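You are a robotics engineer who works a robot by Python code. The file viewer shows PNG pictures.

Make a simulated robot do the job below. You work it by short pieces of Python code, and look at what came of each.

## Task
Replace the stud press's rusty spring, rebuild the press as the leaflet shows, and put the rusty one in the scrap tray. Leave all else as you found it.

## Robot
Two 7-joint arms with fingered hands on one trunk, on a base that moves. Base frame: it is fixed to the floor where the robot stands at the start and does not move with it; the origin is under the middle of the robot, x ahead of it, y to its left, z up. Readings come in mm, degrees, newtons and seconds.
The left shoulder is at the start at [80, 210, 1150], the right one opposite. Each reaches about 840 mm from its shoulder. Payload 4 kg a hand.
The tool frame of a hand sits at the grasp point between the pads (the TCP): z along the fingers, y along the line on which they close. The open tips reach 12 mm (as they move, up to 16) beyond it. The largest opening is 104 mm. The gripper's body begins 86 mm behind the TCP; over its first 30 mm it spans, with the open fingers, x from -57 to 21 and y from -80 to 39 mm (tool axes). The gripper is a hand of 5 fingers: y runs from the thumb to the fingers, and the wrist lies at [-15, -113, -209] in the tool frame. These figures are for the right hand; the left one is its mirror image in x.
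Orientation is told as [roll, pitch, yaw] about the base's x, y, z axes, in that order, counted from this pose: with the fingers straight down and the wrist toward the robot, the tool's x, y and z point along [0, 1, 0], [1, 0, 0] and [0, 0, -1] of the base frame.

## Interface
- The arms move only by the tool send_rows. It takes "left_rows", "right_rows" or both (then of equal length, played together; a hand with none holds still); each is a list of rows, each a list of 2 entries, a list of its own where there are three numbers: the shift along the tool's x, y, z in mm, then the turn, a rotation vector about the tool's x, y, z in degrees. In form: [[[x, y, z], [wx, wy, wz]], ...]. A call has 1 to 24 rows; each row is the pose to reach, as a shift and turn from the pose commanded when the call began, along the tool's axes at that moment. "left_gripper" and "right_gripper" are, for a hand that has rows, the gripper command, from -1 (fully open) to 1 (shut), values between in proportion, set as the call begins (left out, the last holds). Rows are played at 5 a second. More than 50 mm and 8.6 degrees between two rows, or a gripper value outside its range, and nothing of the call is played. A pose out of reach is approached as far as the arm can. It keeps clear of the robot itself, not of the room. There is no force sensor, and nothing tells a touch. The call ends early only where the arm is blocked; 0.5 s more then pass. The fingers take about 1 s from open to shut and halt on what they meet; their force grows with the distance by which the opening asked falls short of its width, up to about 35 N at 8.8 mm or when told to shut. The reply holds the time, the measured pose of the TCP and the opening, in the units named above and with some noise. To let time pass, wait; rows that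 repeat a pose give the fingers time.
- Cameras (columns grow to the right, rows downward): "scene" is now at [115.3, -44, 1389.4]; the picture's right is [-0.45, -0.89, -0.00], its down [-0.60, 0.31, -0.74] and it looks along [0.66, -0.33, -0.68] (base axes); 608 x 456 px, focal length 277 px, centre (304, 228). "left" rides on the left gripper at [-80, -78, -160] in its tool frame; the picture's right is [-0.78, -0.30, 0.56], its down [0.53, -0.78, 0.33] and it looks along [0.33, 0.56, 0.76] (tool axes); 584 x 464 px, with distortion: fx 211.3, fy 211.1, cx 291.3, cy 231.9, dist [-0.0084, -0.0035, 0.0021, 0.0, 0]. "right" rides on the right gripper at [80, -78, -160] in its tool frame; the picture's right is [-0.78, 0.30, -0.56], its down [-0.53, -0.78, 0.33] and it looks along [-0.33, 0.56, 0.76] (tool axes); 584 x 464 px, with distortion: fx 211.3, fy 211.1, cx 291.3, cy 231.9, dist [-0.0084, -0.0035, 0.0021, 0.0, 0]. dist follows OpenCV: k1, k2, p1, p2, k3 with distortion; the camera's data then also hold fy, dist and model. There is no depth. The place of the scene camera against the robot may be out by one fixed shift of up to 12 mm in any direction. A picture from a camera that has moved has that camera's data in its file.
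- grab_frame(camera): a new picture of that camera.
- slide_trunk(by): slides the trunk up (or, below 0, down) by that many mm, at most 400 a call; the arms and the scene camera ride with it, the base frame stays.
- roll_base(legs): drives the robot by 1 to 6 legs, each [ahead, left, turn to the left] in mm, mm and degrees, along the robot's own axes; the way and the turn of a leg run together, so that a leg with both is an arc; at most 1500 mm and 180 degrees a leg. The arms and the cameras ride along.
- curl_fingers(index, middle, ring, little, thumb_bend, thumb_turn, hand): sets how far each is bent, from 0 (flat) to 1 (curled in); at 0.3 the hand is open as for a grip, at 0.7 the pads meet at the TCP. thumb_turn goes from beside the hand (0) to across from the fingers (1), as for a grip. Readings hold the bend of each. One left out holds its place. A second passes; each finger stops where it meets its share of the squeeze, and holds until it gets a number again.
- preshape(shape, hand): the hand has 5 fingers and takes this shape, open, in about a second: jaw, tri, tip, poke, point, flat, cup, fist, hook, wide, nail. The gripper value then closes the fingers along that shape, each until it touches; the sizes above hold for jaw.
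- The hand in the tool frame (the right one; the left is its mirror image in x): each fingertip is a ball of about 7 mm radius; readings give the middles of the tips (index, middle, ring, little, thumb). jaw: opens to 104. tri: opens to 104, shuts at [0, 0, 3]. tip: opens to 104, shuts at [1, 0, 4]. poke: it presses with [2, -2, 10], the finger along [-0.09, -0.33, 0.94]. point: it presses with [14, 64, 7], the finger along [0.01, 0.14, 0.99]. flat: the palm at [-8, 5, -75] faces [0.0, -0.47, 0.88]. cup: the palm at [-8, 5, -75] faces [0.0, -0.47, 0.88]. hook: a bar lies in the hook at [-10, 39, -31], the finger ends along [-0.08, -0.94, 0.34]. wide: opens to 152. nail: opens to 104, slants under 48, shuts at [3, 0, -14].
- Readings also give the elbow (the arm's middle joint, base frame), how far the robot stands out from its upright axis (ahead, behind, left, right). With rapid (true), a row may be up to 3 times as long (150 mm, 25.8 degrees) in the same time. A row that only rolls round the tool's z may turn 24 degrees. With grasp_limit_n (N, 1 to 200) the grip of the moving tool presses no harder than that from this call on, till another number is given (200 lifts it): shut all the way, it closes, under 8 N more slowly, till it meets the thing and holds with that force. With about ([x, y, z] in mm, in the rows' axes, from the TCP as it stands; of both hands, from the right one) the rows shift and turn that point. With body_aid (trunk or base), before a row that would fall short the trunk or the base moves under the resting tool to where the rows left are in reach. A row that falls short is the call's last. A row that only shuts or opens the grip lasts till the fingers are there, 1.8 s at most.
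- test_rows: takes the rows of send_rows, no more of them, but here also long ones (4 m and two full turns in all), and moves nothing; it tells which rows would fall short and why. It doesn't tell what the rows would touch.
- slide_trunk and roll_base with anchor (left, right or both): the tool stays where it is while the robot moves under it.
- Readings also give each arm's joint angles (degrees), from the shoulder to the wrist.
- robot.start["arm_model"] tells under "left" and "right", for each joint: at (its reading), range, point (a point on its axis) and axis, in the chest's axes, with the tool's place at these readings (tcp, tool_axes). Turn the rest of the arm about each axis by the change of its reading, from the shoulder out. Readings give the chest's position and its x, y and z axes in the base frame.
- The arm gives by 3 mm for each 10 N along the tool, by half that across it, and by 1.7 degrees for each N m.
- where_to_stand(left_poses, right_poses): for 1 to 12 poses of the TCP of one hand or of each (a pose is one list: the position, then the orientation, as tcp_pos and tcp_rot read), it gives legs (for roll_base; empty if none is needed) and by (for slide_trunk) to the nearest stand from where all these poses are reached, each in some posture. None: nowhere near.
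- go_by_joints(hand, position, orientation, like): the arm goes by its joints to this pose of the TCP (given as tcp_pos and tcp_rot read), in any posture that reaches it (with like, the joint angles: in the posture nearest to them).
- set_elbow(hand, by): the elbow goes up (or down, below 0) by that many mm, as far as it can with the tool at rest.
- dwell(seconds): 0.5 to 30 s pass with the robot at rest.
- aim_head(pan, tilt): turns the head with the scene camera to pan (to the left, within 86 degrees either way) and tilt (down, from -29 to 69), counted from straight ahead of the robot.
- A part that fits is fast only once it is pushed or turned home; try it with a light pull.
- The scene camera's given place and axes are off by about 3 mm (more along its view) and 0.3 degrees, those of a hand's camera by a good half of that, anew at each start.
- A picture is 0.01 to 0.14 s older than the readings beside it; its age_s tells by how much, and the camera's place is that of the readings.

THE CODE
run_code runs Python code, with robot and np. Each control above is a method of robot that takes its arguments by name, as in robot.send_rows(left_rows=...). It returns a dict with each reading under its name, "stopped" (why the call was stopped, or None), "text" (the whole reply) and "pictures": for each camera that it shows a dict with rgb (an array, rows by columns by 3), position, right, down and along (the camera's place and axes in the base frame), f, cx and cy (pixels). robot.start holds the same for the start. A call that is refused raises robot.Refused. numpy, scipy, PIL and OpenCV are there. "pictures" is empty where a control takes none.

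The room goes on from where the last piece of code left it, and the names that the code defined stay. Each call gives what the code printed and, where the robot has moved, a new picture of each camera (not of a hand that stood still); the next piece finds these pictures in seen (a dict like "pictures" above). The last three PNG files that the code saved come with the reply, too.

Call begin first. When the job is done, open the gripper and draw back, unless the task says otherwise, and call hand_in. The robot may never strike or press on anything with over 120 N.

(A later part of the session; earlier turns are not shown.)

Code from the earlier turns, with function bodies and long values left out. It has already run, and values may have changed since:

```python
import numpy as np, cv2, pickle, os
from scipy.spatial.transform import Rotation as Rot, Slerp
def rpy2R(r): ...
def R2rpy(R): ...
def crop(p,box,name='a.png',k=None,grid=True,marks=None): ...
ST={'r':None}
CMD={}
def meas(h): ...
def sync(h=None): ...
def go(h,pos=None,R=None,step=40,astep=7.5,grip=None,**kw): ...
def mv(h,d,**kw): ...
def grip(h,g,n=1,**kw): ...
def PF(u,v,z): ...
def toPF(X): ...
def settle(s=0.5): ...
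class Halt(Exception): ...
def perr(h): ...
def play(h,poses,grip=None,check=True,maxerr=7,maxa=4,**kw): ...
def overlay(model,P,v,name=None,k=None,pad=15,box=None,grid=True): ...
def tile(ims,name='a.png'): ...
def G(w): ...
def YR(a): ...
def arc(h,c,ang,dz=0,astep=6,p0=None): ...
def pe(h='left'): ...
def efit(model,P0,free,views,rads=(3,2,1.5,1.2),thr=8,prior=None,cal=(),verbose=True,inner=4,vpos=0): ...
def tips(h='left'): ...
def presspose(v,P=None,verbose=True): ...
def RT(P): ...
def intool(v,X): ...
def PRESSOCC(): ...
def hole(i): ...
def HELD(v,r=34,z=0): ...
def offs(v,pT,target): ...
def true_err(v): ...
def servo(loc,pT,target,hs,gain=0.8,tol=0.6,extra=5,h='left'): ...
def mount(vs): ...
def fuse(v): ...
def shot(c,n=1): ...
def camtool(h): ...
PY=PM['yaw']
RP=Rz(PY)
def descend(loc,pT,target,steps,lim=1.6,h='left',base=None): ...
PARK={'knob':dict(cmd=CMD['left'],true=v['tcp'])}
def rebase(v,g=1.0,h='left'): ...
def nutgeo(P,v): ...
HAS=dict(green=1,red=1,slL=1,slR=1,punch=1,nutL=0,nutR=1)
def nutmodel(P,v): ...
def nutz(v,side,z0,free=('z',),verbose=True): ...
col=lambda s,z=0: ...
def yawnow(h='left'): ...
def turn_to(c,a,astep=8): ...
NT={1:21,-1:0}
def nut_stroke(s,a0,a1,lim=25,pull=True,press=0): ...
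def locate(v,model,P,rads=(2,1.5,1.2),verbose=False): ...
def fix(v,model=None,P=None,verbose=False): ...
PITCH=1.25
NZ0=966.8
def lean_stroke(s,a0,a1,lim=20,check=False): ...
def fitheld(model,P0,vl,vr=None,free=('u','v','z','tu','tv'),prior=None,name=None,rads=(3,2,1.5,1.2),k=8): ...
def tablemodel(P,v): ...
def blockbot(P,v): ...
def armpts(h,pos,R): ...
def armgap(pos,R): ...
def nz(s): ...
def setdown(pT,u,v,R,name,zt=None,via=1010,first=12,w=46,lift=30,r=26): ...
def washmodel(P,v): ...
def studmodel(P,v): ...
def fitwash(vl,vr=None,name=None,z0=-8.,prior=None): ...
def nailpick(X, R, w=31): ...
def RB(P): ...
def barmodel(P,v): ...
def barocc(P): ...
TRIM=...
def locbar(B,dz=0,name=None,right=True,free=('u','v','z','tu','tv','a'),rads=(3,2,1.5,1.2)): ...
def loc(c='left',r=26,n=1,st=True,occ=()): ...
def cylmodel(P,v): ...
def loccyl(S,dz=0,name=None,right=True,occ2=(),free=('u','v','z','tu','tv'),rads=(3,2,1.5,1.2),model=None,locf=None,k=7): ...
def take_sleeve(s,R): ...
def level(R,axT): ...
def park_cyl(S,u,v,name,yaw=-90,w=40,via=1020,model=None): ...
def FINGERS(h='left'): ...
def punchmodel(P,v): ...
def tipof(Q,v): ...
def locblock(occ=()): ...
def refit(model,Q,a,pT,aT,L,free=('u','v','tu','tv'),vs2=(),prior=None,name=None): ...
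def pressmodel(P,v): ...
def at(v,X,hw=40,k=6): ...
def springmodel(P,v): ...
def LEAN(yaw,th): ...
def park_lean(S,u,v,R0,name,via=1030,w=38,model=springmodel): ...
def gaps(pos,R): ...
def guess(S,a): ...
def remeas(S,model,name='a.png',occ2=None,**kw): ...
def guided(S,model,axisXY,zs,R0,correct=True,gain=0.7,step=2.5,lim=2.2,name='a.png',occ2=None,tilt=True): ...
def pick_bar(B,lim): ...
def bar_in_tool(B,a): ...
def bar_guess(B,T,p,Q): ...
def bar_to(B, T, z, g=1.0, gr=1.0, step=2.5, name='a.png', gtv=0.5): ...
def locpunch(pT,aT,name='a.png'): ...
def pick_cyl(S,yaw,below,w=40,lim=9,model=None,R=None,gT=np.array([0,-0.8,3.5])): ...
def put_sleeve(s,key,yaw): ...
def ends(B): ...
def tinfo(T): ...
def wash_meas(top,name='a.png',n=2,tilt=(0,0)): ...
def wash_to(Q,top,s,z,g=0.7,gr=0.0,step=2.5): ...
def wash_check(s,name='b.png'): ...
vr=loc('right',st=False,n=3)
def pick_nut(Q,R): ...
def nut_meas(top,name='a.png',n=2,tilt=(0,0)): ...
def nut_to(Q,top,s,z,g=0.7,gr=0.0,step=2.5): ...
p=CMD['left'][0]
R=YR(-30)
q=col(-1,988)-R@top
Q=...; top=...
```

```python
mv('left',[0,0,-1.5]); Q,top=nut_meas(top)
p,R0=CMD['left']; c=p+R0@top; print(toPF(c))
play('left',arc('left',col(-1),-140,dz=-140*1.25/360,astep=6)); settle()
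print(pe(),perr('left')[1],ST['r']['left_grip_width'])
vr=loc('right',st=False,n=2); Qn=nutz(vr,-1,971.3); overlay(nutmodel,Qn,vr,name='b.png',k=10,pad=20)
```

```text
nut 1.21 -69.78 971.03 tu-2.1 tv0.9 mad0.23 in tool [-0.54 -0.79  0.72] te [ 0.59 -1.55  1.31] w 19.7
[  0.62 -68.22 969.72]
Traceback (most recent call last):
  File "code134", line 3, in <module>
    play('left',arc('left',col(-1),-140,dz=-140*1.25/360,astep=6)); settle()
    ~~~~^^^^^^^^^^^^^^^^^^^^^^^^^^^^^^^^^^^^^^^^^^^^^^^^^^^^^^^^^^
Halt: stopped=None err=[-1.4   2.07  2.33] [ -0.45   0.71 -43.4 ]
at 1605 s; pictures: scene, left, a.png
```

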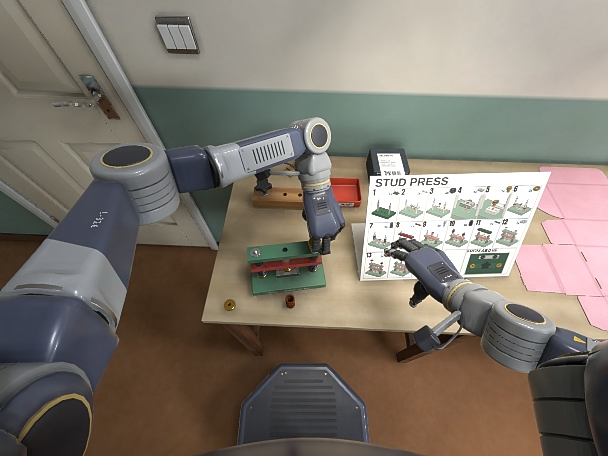

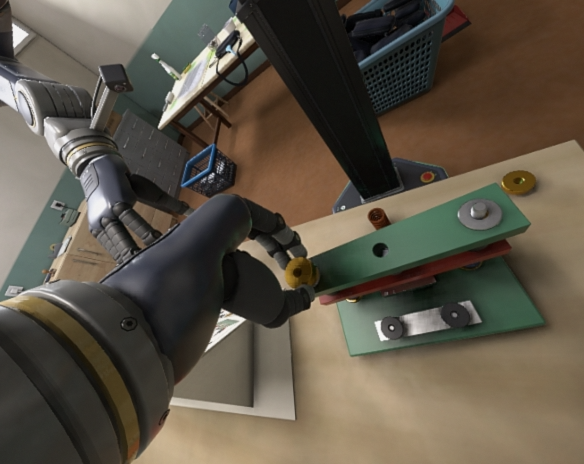

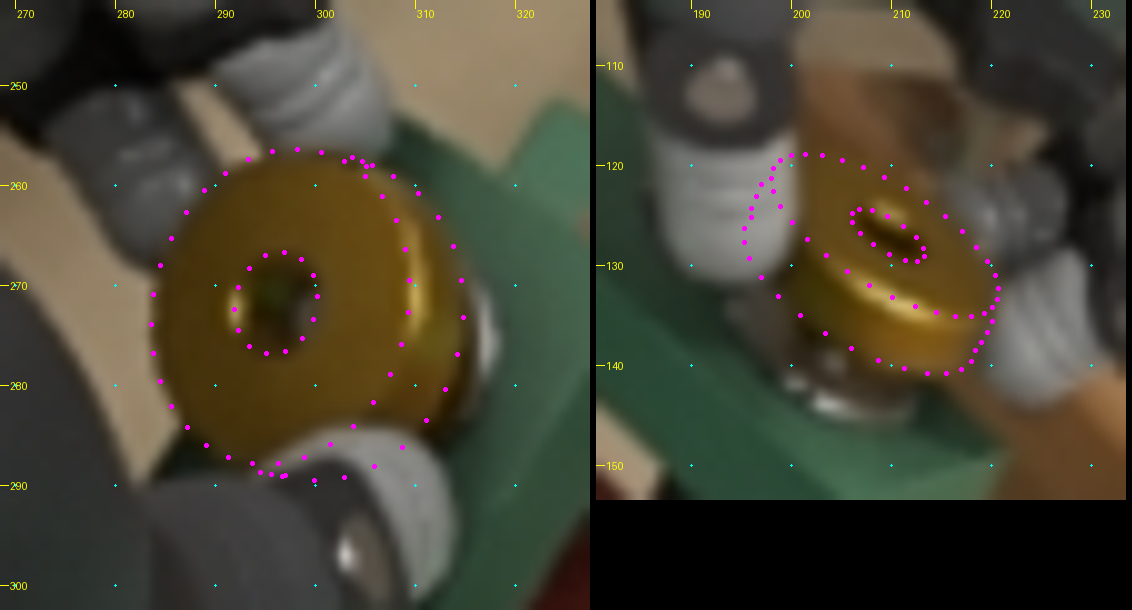

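```python
print(ST['r']['text'])
print('cmd yaw',yawnow(),toPF(CMD['left'][0]),'meas',R2rpy(meas('left')[1])-[0,0,PY],toPF(meas('left')[0]))
import dis
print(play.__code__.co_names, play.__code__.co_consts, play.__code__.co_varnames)
```

```text
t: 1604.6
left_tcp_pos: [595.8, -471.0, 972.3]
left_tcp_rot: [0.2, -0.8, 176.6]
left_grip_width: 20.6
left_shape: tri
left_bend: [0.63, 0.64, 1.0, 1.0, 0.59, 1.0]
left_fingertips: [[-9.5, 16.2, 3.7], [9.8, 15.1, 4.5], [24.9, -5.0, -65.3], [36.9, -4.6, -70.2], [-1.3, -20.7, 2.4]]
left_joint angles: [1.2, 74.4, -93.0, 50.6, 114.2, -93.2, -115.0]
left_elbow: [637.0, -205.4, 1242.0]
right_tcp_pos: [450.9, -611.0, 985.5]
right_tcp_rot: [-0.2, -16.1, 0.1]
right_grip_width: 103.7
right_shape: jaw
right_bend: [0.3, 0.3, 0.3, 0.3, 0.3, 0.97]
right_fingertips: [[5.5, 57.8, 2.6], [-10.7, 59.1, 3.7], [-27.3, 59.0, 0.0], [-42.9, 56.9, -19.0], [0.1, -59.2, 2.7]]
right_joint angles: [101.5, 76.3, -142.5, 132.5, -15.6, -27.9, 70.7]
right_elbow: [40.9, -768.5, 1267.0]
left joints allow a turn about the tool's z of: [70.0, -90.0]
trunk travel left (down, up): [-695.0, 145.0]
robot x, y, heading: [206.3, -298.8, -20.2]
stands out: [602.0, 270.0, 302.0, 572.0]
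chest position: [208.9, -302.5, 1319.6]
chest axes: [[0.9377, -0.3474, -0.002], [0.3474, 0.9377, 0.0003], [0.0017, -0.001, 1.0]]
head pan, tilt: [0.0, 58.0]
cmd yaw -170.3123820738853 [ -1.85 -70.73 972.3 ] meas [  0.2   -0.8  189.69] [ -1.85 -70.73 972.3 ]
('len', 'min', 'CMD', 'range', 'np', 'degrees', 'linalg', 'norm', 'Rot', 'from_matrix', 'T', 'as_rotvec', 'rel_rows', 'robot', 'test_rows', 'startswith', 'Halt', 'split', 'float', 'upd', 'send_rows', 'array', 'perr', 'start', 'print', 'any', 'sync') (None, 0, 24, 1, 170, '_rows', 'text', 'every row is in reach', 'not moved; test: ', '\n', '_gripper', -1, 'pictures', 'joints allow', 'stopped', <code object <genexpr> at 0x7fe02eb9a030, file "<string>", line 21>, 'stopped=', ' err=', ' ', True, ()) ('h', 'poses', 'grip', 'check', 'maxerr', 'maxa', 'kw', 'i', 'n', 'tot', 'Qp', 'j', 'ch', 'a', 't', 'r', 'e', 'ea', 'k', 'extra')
at 1605 s; pictures: none, as the robot has not moved
```

```python
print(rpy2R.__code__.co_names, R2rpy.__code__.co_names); print(R0)
import types
# which short global names do my helpers depend on?
used={}
def names(co):
    s=set(co.co_names)
    for k in co.co_consts:
        if isinstance(k,types.CodeType): s|=names(k)
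    return s
for k,f in list(globals().items()):
    if isinstance(f,types.FunctionType) and f.__globals__ is globals():
        for ins in dis.get_instructions(f):
            if ins.opname=='LOAD_GLOBAL' and ins.argval in globals() and not callable(globals()[ins.argval]) and not isinstance(globals()[ins.argval],types.ModuleType): used.setdefault(ins.argval,[]).append(k)
print({k:sorted(set(v))[:4] for k,v in used.items()})
```

```text
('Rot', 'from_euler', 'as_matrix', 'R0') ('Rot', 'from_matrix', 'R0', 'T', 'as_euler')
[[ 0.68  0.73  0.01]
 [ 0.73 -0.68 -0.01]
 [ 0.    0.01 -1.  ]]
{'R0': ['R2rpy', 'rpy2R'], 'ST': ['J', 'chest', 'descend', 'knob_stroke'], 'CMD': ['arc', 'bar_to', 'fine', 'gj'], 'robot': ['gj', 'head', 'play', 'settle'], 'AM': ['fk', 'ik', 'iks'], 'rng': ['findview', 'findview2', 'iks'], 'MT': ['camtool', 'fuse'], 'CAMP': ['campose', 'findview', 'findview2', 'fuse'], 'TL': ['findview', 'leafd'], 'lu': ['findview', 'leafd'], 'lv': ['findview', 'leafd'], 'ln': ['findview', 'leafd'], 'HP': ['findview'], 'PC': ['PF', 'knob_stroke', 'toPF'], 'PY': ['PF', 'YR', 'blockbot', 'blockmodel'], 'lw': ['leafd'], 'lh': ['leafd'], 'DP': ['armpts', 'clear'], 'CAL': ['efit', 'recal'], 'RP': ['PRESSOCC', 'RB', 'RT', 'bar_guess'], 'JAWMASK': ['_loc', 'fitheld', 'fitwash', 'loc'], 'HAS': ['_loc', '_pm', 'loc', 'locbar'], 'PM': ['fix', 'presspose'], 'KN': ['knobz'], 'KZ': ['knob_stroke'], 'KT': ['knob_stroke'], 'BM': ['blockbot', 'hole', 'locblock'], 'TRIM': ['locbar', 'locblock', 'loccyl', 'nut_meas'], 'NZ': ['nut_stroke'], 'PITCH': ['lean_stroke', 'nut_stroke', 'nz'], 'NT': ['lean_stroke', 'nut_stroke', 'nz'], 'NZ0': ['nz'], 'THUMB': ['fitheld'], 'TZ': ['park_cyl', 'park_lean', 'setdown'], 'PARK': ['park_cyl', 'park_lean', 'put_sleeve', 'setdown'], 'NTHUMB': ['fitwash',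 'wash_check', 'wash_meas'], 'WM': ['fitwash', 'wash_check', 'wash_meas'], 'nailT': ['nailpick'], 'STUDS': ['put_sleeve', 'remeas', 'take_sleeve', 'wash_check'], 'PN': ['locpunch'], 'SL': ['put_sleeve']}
at 1605 s; pictures: none, as the robot has not moved
```

```python
R0=np.array([[0,1,0],[1,0,0],[0,0,-1.]])
sync('left'); print(yawnow(),toPF(CMD['left'][0]),np.round(CMD['left'][1],2),np.round(YR(-170),2),perr('right'))
CMD['left']=(CMD['left'][0],YR(-170.2))
vl=loc(st=False,n=2); vr=loc('right',st=False,n=2); Qn=nutz(vr,-1,971.3); Ql=nutz(vl,-1,971.3); tile([overlay(nutmodel,Ql,vl,k=10,pad=20),overlay(nutmodel,Qn,vr,k=10,pad=20)],'b.png'); print(true_err(vl)); print(NZ0,PITCH,NT)
```

```text
-170.3123820738853 [ -1.85 -70.73 972.3 ] [[-0.06 -1.   -0.01]
 [-1.    0.06 -0.  ]
 [ 0.    0.01 -1.  ]] [[-0.05 -1.    0.  ]
 [-1.    0.05  0.  ]
 [ 0.    0.   -1.  ]] (array([ 0.72, -0.06,  0.5 ]), array([-0.19, -0.1 ,  0.04]))
  nut right 0.00 -70.00 971.36 mad 0.27
  nut left 0.00 -70.00 969.96 mad 0.21
[ 0.68 -1.07 -1.72]
966.8 1.25 {1: 2115, -1: 1584}
at 1605 s; pictures: b.png
```

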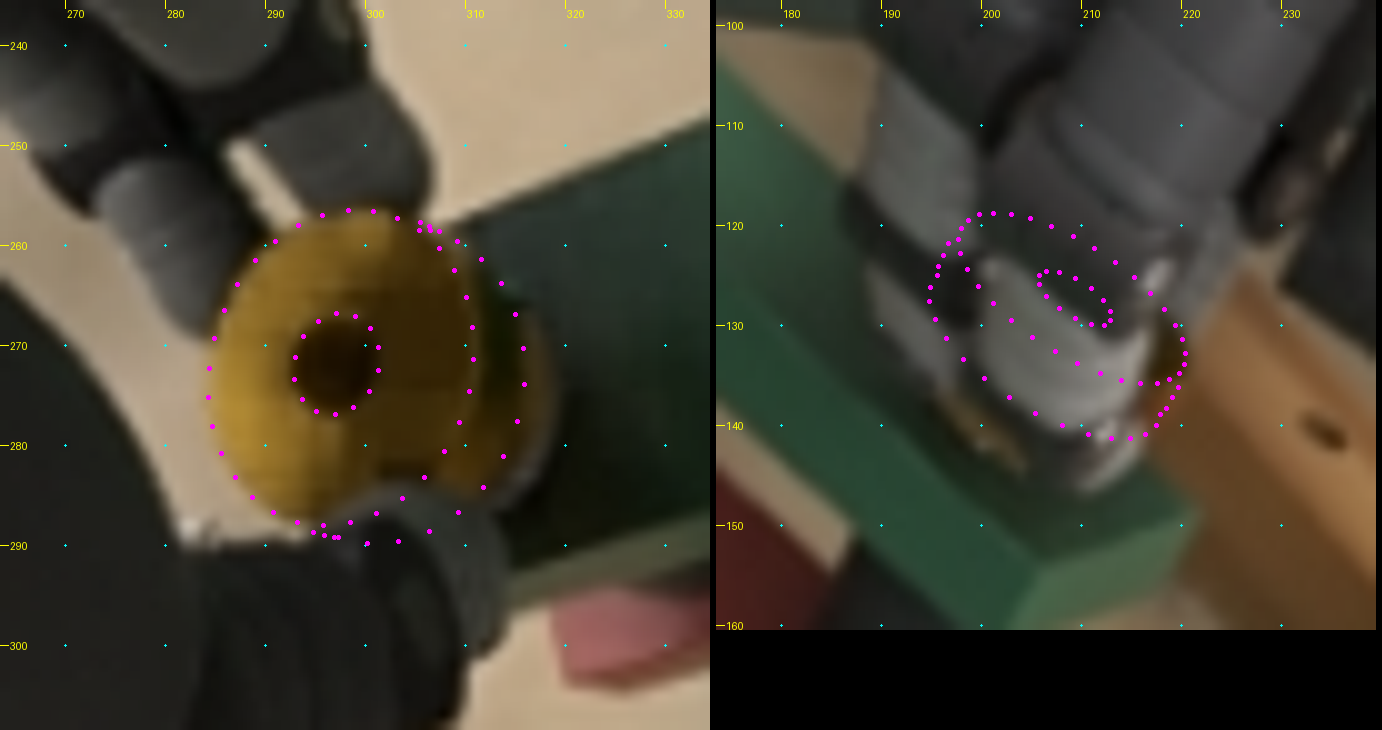

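```python
Rprev=RP@Rot.from_rotvec(np.radians([-0.3,-0.6,0])).as_matrix()@RP.T@YR(-30); print(np.round(Rprev,3))
CMD['left']=arc('left',col(-1),-140,dz=-140*1.25/360,astep=6,p0=(p,Rprev))[-1]; print(CMD['left'][0],perr('left'))
mv('left',[0,0,1.0]); grip('left',G(46),n=2)
turn_to(col(-1),-26,astep=12); go('left',col(-1,985),YR(-26),step=8)
def nut_look(s,z0,name='b.png',n=2):
    o=[('cyl',col(s,z0),-15,0,17,np.eye(3))]
    vl=loc(n=n,occ=o); vr=loc('right',st=False,n=n,occ=o); vs=[dict(vl,mask=TRIM,occ=[]),dict(vr,occ=FINGERS())]
    Q=efit(nutmodel,dict(u=0,v=70*s,z=z0,tu=0,tv=0),['u','v','z'],vs,rads=(2.5,1.5,1.2),verbose=False)
    print('nut %.2f %.2f %.2f mad%.2f'%tuple(Q[k] for k in 'u v z mad'.split()),'axis fixed L %.2f R %.2f'%tuple(efit(nutmodel,dict(u=0,v=70*s,z=Q['z']),['z'],[x],rads=(1.5,1.2),verbose=False)['z'] for x in vs),'te',true_err(vl))
    tile([overlay(nutmodel,Q,x,k=10,pad=16) for x in vs],name); return Q,vl
Qn,vl=nut_look(-1,971)
```

```text
[[ 0.68  0.73  0.01]
 [ 0.73 -0.68 -0.01]
 [ 0.    0.01 -1.  ]]
[ 597.2  -473.07  969.97] (array([-1.4 ,  2.07,  2.33]), array([-0.15,  0.14, -0.31]))
nut -0.17 -70.50 971.88 mad0.23 axis fixed L 971.75 R 971.74 te [-0.2  -0.9  -0.23]
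at 1611 s; pictures: scene, left, b.png
```

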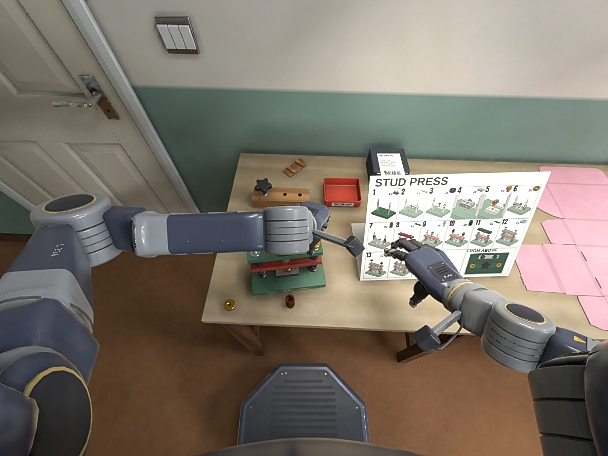

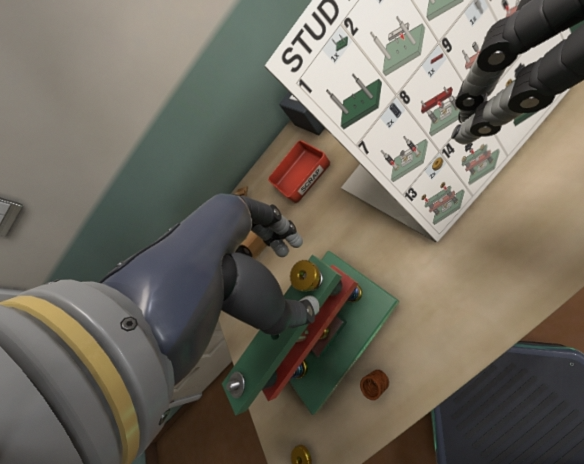

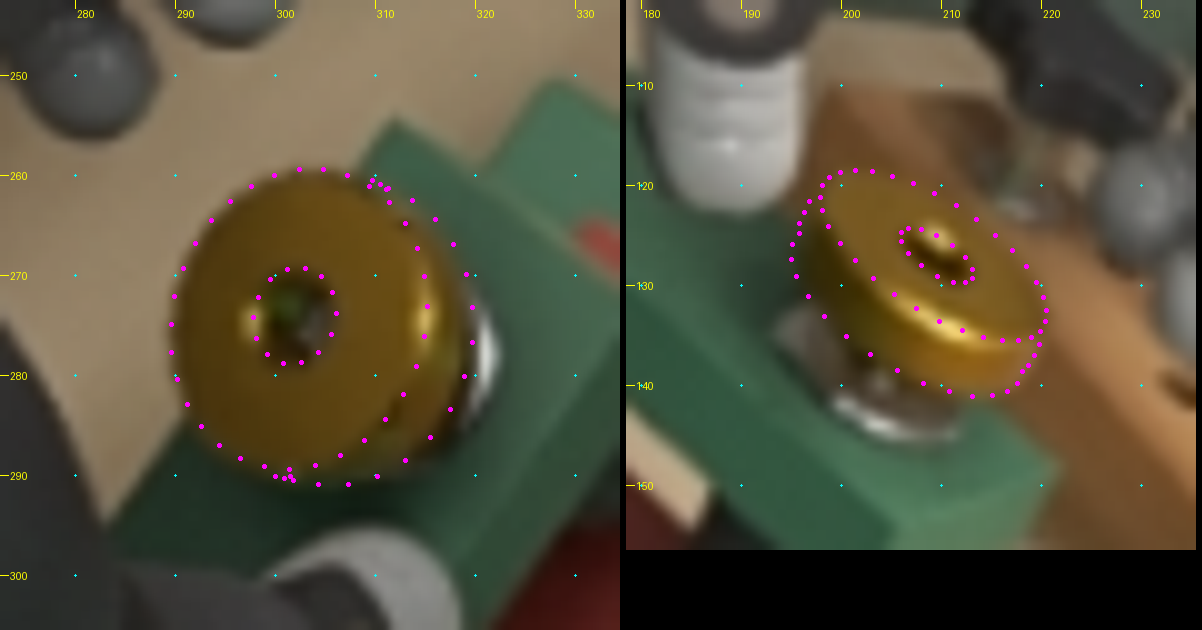

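```python
def tight_stroke(s,a0,a1,z,press=0.8,lim=16,astep=8):
    c=col(s); d=a0-yawnow()
    if abs(d)>.01: play('left',[CMD['left']]*2+arc('left',CMD['left'][0],d,astep=16),grip=G(46))
    go('left',col(s,z-0.8)+YR(a0)@[0,0.5,0],YR(a0),step=8)
    grip('left',1,n=1,grasp_limit_n=lim); w=ST['r']['left_grip_width']
    if not 15<w<31: raise Halt('width %.1f'%w)
    ang=a1-a0; p0=(CMD['left'][0]-[0,0,press],CMD['left'][1])
    play('left',[p0]+arc('left',c,ang,dz=ang*PITCH/360,astep=astep,p0=p0))
    print('stroke z%.2f w %.1f->%.1f err %s %s tips %s'%(z,w,ST['r']['left_grip_width'],pe(),perr('left')[1],tips()[[0,1,4],0]))
    return z+ang*PITCH/360
def back_look(s,a0,z):
    play('left',[CMD['left']]*2+arc('left',CMD['left'][0],a0-yawnow(),astep=16),grip=G(46)); go('left',col(s,z+13),YR(a0),step=8); Q,v=nut_look(s,z); rebase(v,.5); return Q
z=971.75
for i in range(3): z=tight_stroke(-1,-26,-170,z,press=1.2)
print('expect',z); Qn=back_look(-1,-26,z)
```

```text
stroke z971.75 w 21.6->19.2 err [0.42 0.08 2.35] [-0.39  0.22 -0.01] tips [-8.2  8.5 -2.2]
stroke z971.25 w 20.9->18.5 err [-0.38  0.    2.45] [-0.28  0.42  0.09] tips [-8.8  8.9 -1.2]
stroke z970.75 w 21.1->20.9 err [0.92 0.61 0.35] [ 0.01  0.2  -0.01] tips [-8.7  9.6 -0.2]
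expect 970.25
nut 0.18 -70.37 970.27 mad0.19 axis fixed L 970.62 R 970.34 te [ 0.53 -1.44  0.67]
at 1644 s; pictures: scene, b.png
```

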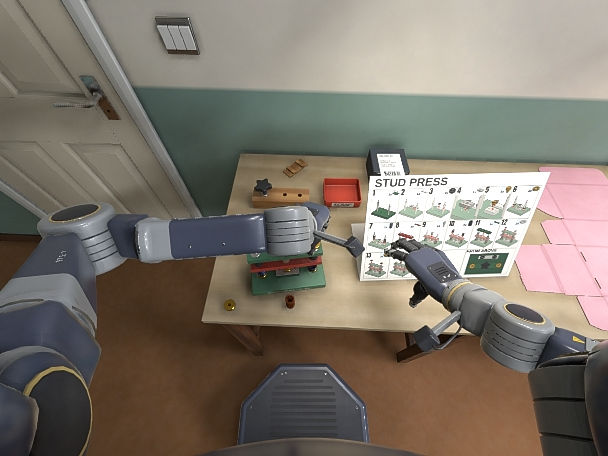

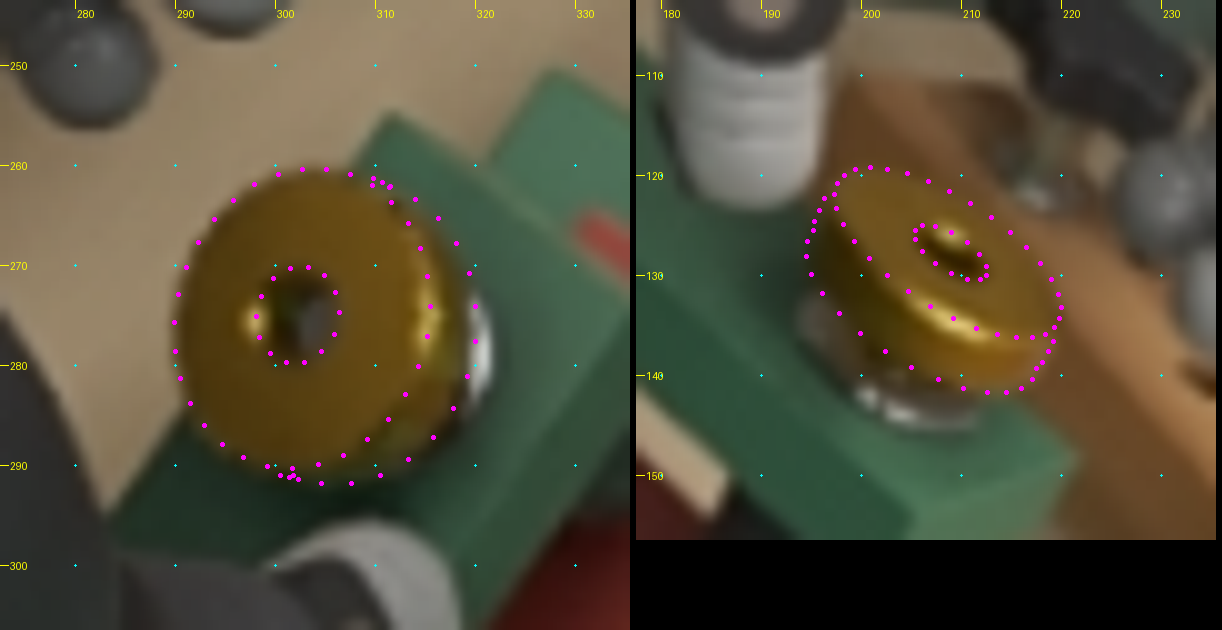

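```python
z=970.3
for i in range(5): z=tight_stroke(-1,-26,-170,z,press=0.3)
print('expect',z); Qn=back_look(-1,-26,z)
```

```text
stroke z970.30 w 21.5->20.6 err [0.25 1.69 1.  ] [-0.3   0.02 -0.11] tips [-9.9  9.3 -1.3]
stroke z969.80 w 22.5->20.9 err [0.2  1.47 0.8 ] [-0.29  0.22  0.09] tips [-8.7 10.4 -0.1]
stroke z969.30 w 19.8->19.5 err [0.05 0.82 1.5 ] [-0.08  0.31 -0.31] tips [-10.2   8.7  -2.9]
stroke z968.80 w 24.0->21.1 err [-0.92  1.    0.6 ] [-0.09  0.21 -0.41] tips [-9.4  8.8  0. ]
stroke z968.30 w 22.6->20.7 err [-0.04  1.62  0.4 ] [-0.3   0.02 -0.21] tips [-9.   8.5 -0.2]
expect 967.8
nut -0.08 -70.40 967.80 mad0.24 axis fixed L 967.81 R 967.58 te [ 0.51 -0.8   0.36]
(v, P=None, verbose=True)
at 1695 s; pictures: scene, left, b.png
```

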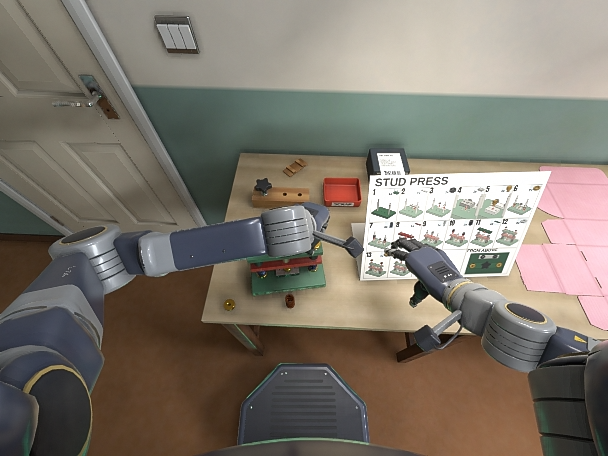

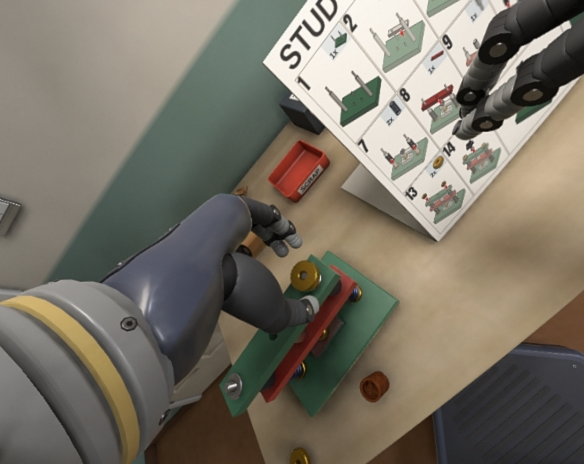

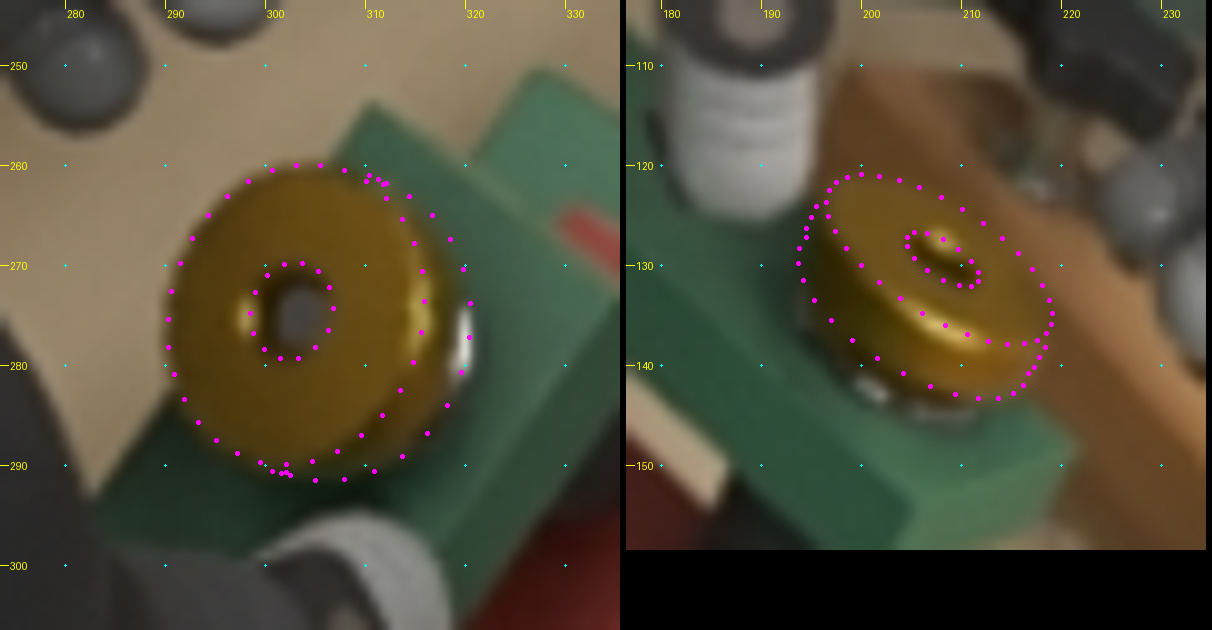

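```python
def pp(v):
    v=dict(v,has=dict(HAS),occ=FINGERS()); Q=presspose(v,verbose=False); return np.r_[toPF([Q['x'],Q['y'],0])[:2],Q['yaw']-PY]
def fine_stroke(s,a0,a1,z,lim=16,part=24,press=0.2,c=None,w0=46,wr=(15,31),zoff=0.8,yoff=0.5,pitch=1.25,stop=None):
    c=col(s) if c is None else c; d=a0-yawnow()
    if abs(d)>.01: play('left',[CMD['left']]*2+arc('left',CMD['left'][0],d,astep=16),grip=G(w0))
    go('left',np.array([c[0],c[1],z-zoff])+YR(a0)@[0,yoff,0],YR(a0),step=8)
    grip('left',1,n=2,grasp_limit_n=lim); w=ST['r']['left_grip_width']
    if not wr[0]<w<wr[1]: raise Halt('width %.1f'%w)
    mv('left',[0,0,-press]); b=pp(shot('right')); print(' start w',w,tips()[[0,1,4],0],b); n=int(round((a0-a1)/part)); ims=[shot('left')]
    for i in range(n):
        play('left',arc('left',c,-part,dz=-part*pitch/360,astep=6),maxa=8); z-=part*pitch/360; q=pp(shot('right'))-b; ims.append(shot('left'))
        print('  yaw %.0f z%.2f w %.1f yawerr %.2f tips x %s press %s'%(yawnow(),z,ST['r']['left_grip_width'],perr('left')[1][2],tips()[[0,1,4],0],np.round(q,2)))
        if abs(q[2])>1.2: print('PRESS TURNS'); break
        if stop and stop(): print('stop'); break
    return z,ims
z,ims=fine_stroke(-1,-26,-170,967.8)
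tile([crop(x,(275,248,325,298),name=None,k=5,grid=False) for x in ims],'a.png')
```

```text
start w 22.5 [-8.4  9.5  0.5] [-0.97  0.46  0.2 ]
  yaw -50 z967.72 w 20.6 yawerr -0.11 tips x [-8.4  8.5 -1.2] press [ 0.01 -0.23  0.01]
  yaw -74 z967.63 w 20.8 yawerr -0.41 tips x [-7.8  9.3 -1.2] press [0.03 0.13 0.05]
  yaw -98 z967.55 w 20.7 yawerr -0.21 tips x [-7.8  9.3 -0.4] press [0.04 0.18 0.04]
  yaw -122 z967.47 w 20.7 yawerr -0.21 tips x [-7.8  9.3 -0.4] press [0.12 0.04 0.  ]
  yaw -146 z967.38 w 20.1 yawerr -0.21 tips x [-7.8  7.3 -0.4] press [0.42 1.09 0.04]
  yaw -170 z967.30 w 20.1 yawerr -0.01 tips x [-7.8  7.3 -0.4] press [0.44 0.99 0.03]
at 1705 s; pictures: scene, left, a.png
```

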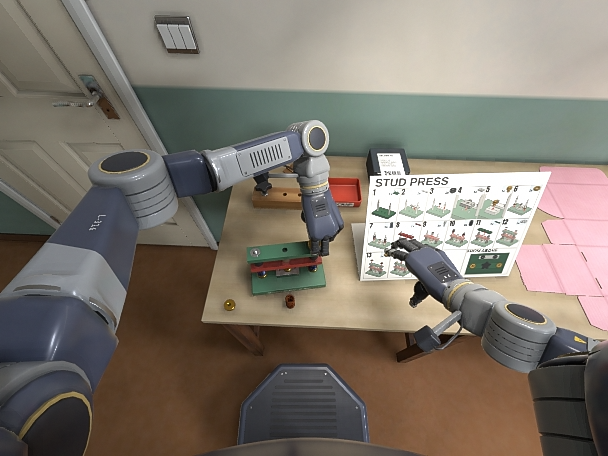

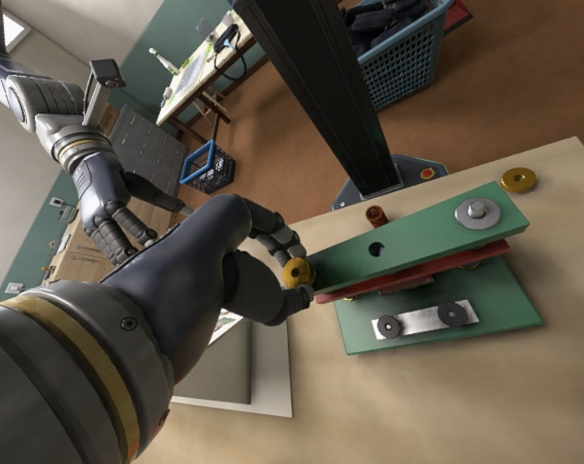

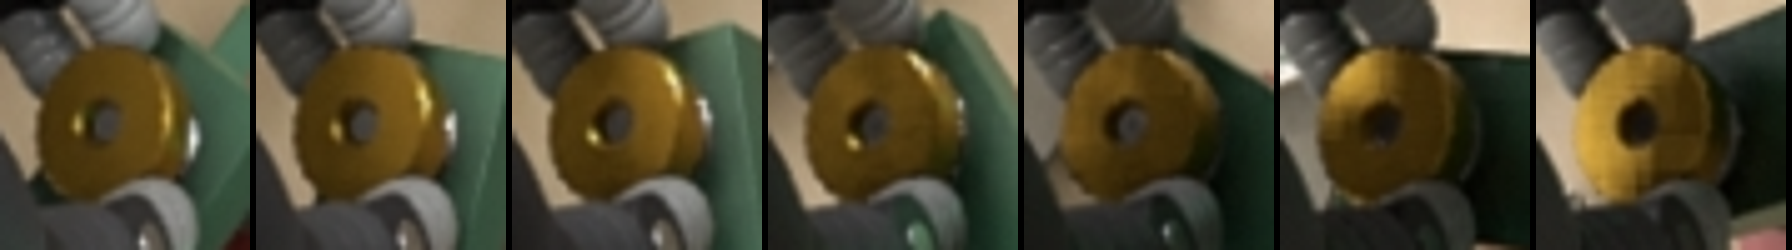

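```python
Qn=back_look(-1,-26,z); print(pp(shot('right')))
z,ims=fine_stroke(-1,-26,-170,z)
tile([crop(x,(275,248,325,298),name=None,k=5,grid=False) for x in ims],'a.png')
```

```text
nut -0.56 -70.46 967.64 mad0.28 axis fixed L 966.82 R 967.25 te [-0.47 -0.26 -0.73]
[0.44 1.22 0.2 ]
 start w 23.7 [-9.4  9.1 -0.2] [0.52 1.21 0.27]
  yaw -50 z967.22 w 22.3 yawerr -0.11 tips x [-7.7  8.9 -1.3] press [-0.02  0.01 -0.03]
  yaw -74 z967.13 w 22.3 yawerr -0.21 tips x [-7.7  8.9 -1.4] press [0.05 0.09 0.01]
  yaw -98 z967.05 w 22.3 yawerr -0.21 tips x [-7.7  9.2 -0.9] press [-0.17 -0.03 -0.03]
  yaw -122 z966.97 w 23.4 yawerr -0.01 tips x [-9.2  9.8 -1.9] press [ 0.08  0.15 -0.08]
  yaw -146 z966.88 w 19.9 yawerr -0.21 tips x [-9.2  9.4  9.2] press [-0.33  0.04 -0.02]
  yaw -170 z966.80 w 17.4 yawerr -0.11 tips x [-8.6  8.9  1.1] press [-0.2   0.03  0.01]
at 1721 s; pictures: scene, left, b.png, a.png
```

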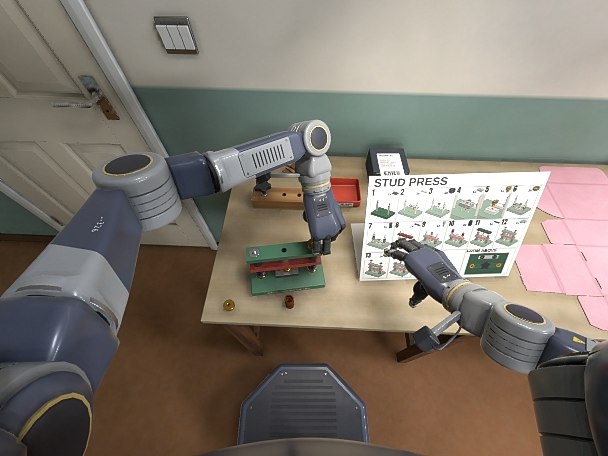

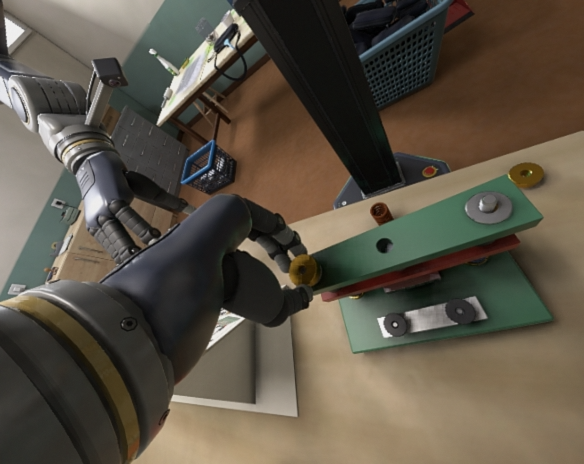

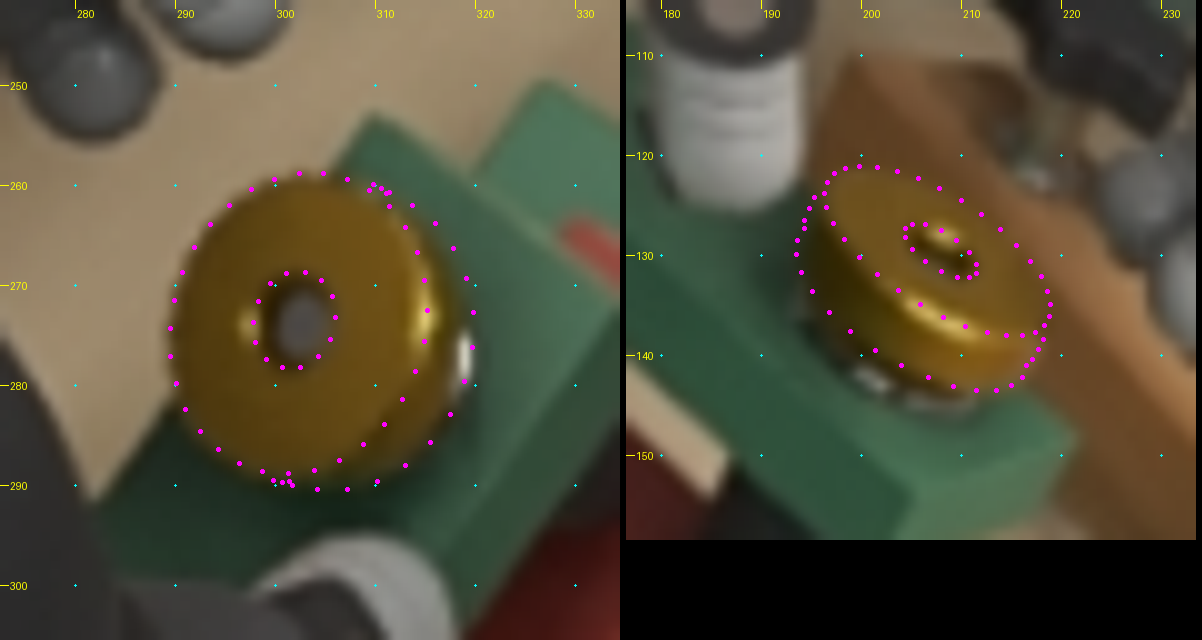

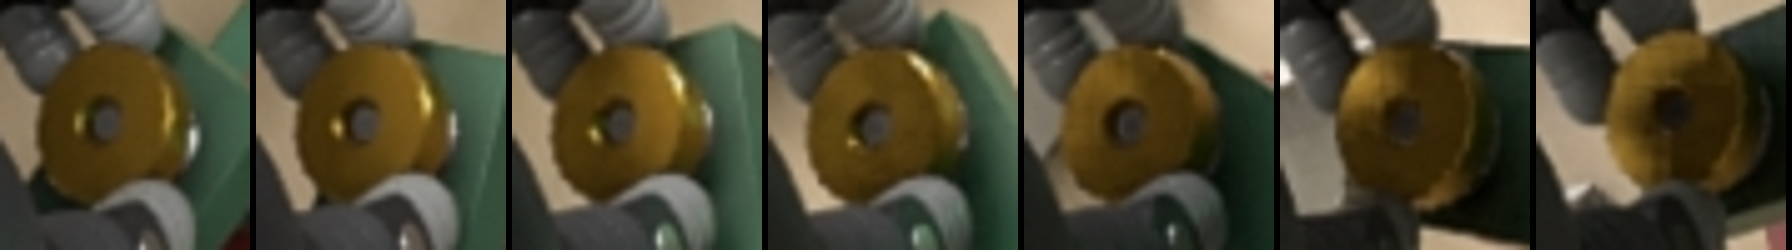

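```python
print(pe(),tips()[[0,1,4]].ravel())
grip('left',G(50),n=3); print(pe())
Qn=back_look(-1,-26,966.8); print(pp(shot('right')), pp(shot('left')))
```

```text
[ 0.7  -6.42  2.5 ] [ -8.6  17.3   4.8   8.9  11.3   2.4   1.1 -20.5   3. ]
[-0.37 -2.26 -0.  ]
nut -0.37 -70.32 967.60 mad0.23 axis fixed L 967.08 R 967.39 te [ 0.06 -0.36 -0.74]
[-0.8   1.18  0.19] [-0.77 -0.07 -0.07]
at 1727 s; pictures: scene, left, b.png
```

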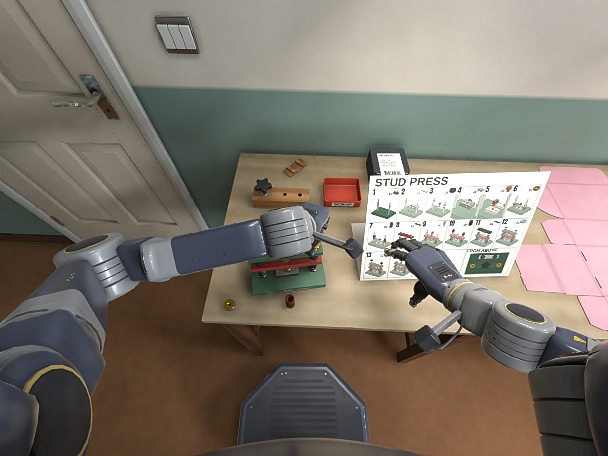

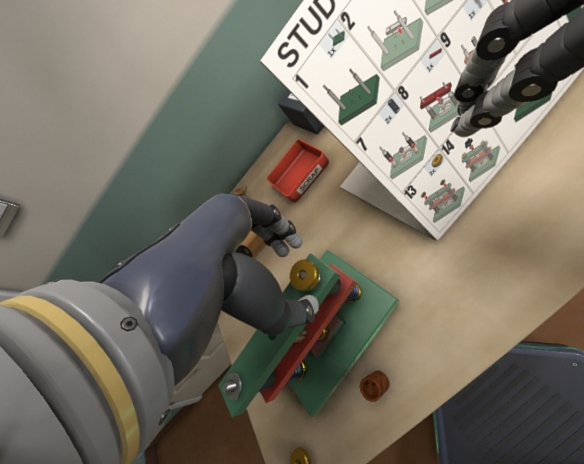

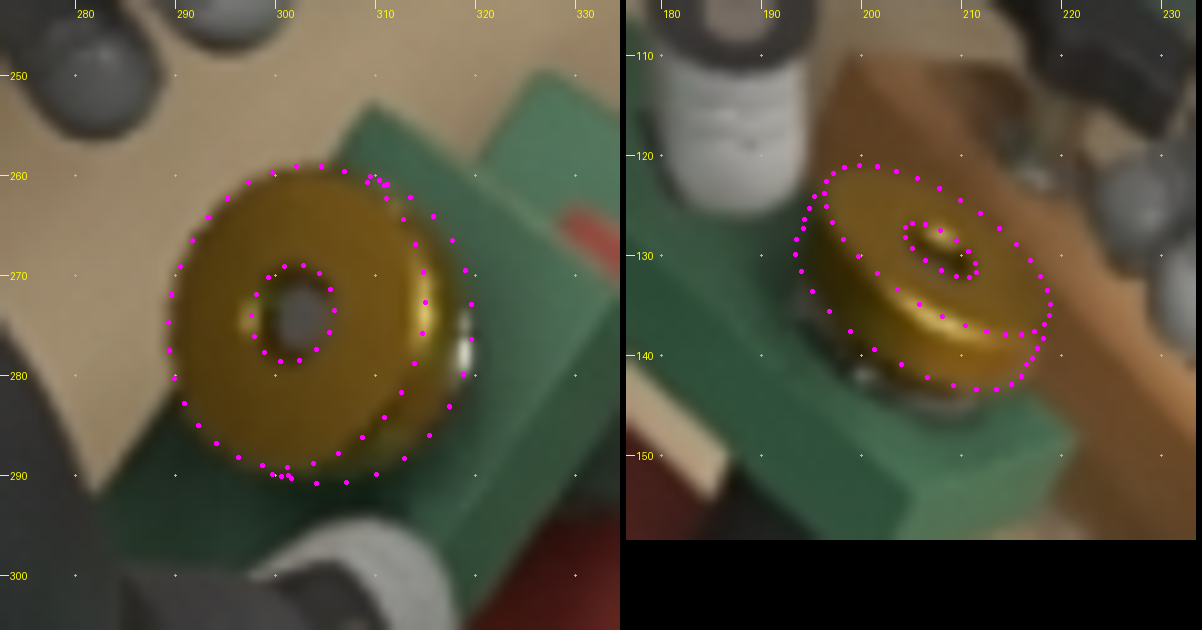

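```python
def sheared():
    t=tips(); e=pe(); print('     pe',e,'tips',t[[0,1,4],:2].ravel()); return abs(t[4,0])>5.5 or np.hypot(*e[:2])>3.2
z,ims=fine_stroke(-1,-26,-74,967.1,lim=28,part=6,stop=sheared)
tile([crop(x,(275,248,325,298),name=None,k=5,grid=False) for x in ims],'a.png')
grip('left',G(50),n=3)
```

```text
start w 21.3 [-10.1   8.3   0.8] [-0.82  1.15  0.2 ]
  yaw -32 z967.08 w 21.3 yawerr -0.11 tips x [-8.8 10.  -2.6] press [ 0.11 -0.03  0.  ]
     pe [-0.61 -0.59  0.92] tips [ -8.8  15.7  10.   17.2  -2.6 -18.8]
  yaw -38 z967.06 w 20.4 yawerr -0.01 tips x [-8.8  8.6 -4.1] press [ 0.5  -0.4   0.04]
     pe [ 0.71 -0.35  1.84] tips [ -8.8  15.7   8.6  17.4  -4.1 -18.7]
  yaw -44 z967.04 w 19.9 yawerr 0.09 tips x [-9.3  9.5 -5. ] press [ 0.36 -0.34  0.03]
     pe [ 0.38 -0.49  1.86] tips [ -9.3  15.9   9.5  15.8  -5.  -19.1]
  yaw -50 z967.02 w 20.2 yawerr 0.09 tips x [-7.4 10.3 -3.9] press [ 0.11  0.01 -0.02]
     pe [-1.98 -2.04  0.98] tips [ -7.4  14.2  10.3  17.1  -3.9 -18.3]
  yaw -56 z967.00 w 19.9 yawerr 0.39 tips x [-7.4  9.9 -4.9] press [0.17 0.07 0.01]
     pe [-2.31 -0.87  2.  ] tips [ -7.4  14.2   9.9  17.6  -4.9 -18.4]
  yaw -62 z966.97 w 19.6 yawerr 0.49 tips x [-9.3  9.9 -4.9] press [ 0.1   0.03 -0.03]
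     pe [-2.17 -0.82  2.13] tips [ -9.3  14.6   9.9  17.6  -4.9 -18.4]
Traceback (most recent call last):
  File "code144", line 3, in <module>
    z,ims=fine_stroke(-1,-26,-74,967.1,lim=28,part=6,stop=sheared)
          ~~~~~~~~~~~^^^^^^^^^^^^^^^^^^^^^^^^^^^^^^^^^^^^^^^^^^^^^
  File "code141", line 11, in fine_stroke
    play('left',arc('left',c,-part,dz=-part*pitch/360,astep=6),maxa=8); z-=part*pitch/360; q=pp(shot('right'))-b; ims.append(shot('left'))
    ~~~~^^^^^^^^^^^^^^^^^^^^^^^^^^^^^^^^^^^^^^^^^^^^^^^^^^^^^^^^^^^^^^
Halt: stopped=None err=[-7.25 -1.99  0.95] [-0.23  0.17 -0.01]
at 1735 s; pictures: scene, left
```

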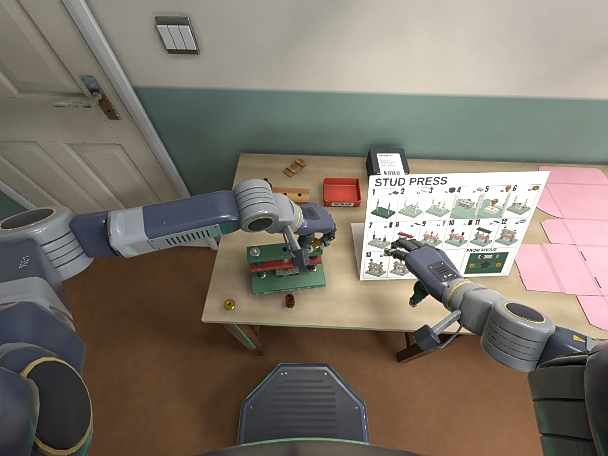

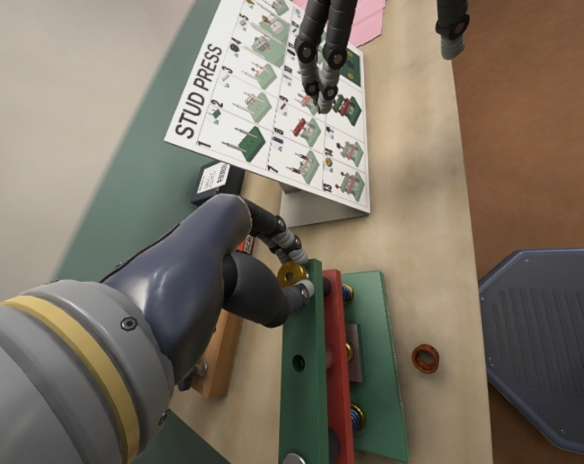

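```python
CMD['left']=(CMD['left'][0]-np.array([-7.25,-1.99,0.95]),YR(-68))
grip('left',G(54),n=3,check=False); settle(); print(pe(),perr('left')[1])
Qn=back_look(-1,-26,967.1); print(pp(shot('right')), pp(shot('left')))
```

```text
[ 0.29 -0.13  0.75] [-0.28 -0.14 -0.11]
nut -0.81 -70.74 967.87 mad0.22 axis fixed L 966.96 R 967.24 te [-1.36 -0.59 -0.06]
[0.38 1.12 0.28] [-1.45  0.04 -0.17]
at 1741 s; pictures: scene, left, b.png
```

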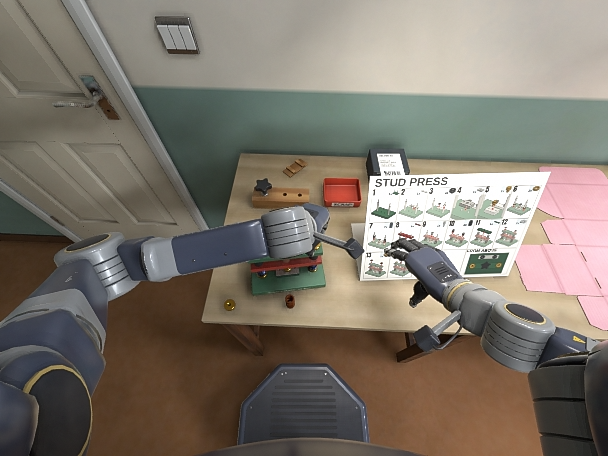

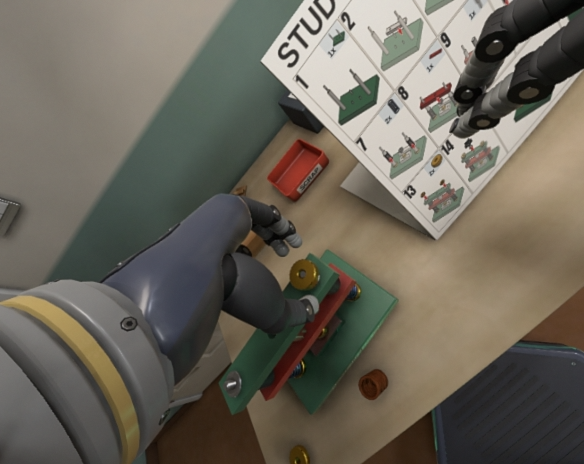

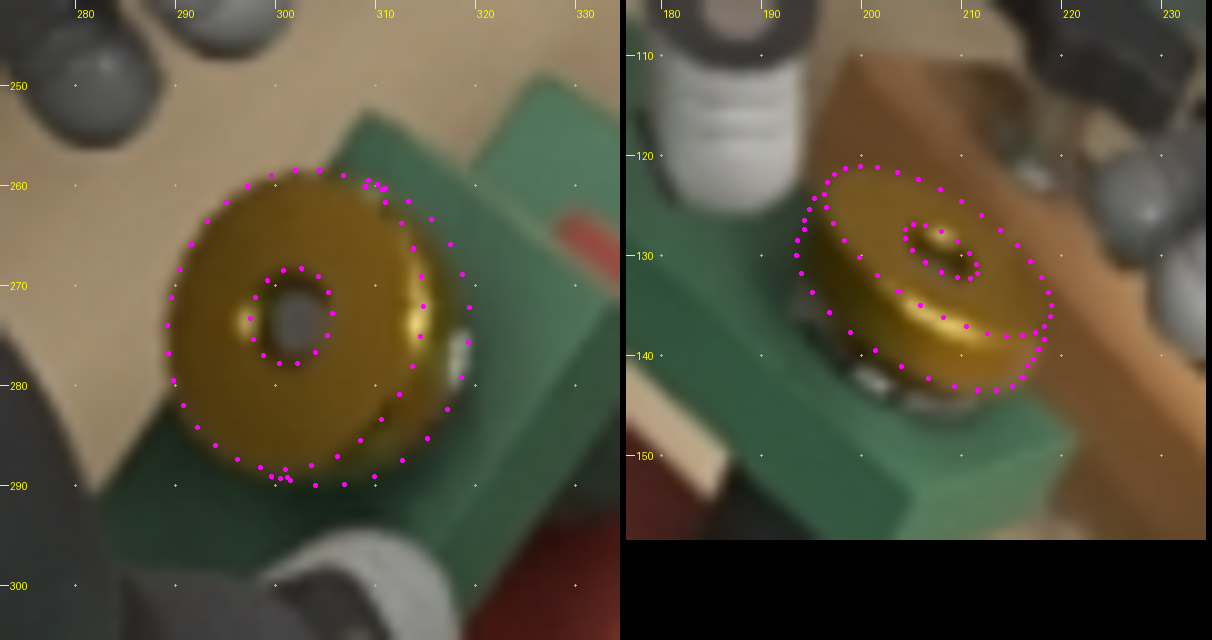

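```python
HAS['nutR']=1
p=CMD['left'][0]; go('left',[p[0],p[1],1020])
N=PARK['nutL']['pos']; R=YR(-90); p=PF(N['u'],N['v'],814.3-0.8)
print(gaps(p,R))
go('left',[p[0],p[1],1020],R,grip=G(46)); go('left',p+[0,0,40]); v=loc(); print(true_err(v)); rebase(v,.7)
Q=efit(nutmodel,dict(N),['u','v'],[dict(v,mask=TRIM)],rads=(3,2,1.5,1.2))
overlay(nutmodel,Q,v,name='b.png',k=8,pad=30)
if Q['mad']>0.35 or np.hypot(Q['u']-N['u'],Q['v']-N['v'])>2: raise Halt('fit')
Q,top=pick_nut(Q,R)
```

```text
{'leaf': 283, 'colR': 151, 'colL': 12, 'bars': 158, 'block': 227, 'tray': 319, 'right': 303}
[ 0.13 -0.48  1.52]
n [55] mad 0.22 u=-71.39(0.10) v=161.30(0.10)
[ 1.16  0.76 -0.07]
20.2 [ -8.9  16.2   4.    9.7  16.2   2.8   1.5 -20.7   3.4]
20.2 [ -8.9  16.2   4.    9.7  16.2   2.8   1.5 -20.7   3.4]
n [52] mad 0.17 u=-70.08(0.40) v=162.15(0.40) z=826.08(0.78) tu=2.30(1.40) tv=-3.04(1.36)
[-0.12 -1.49 -0.47]
at 1752 s; pictures: scene, left, b.png, a.png
```

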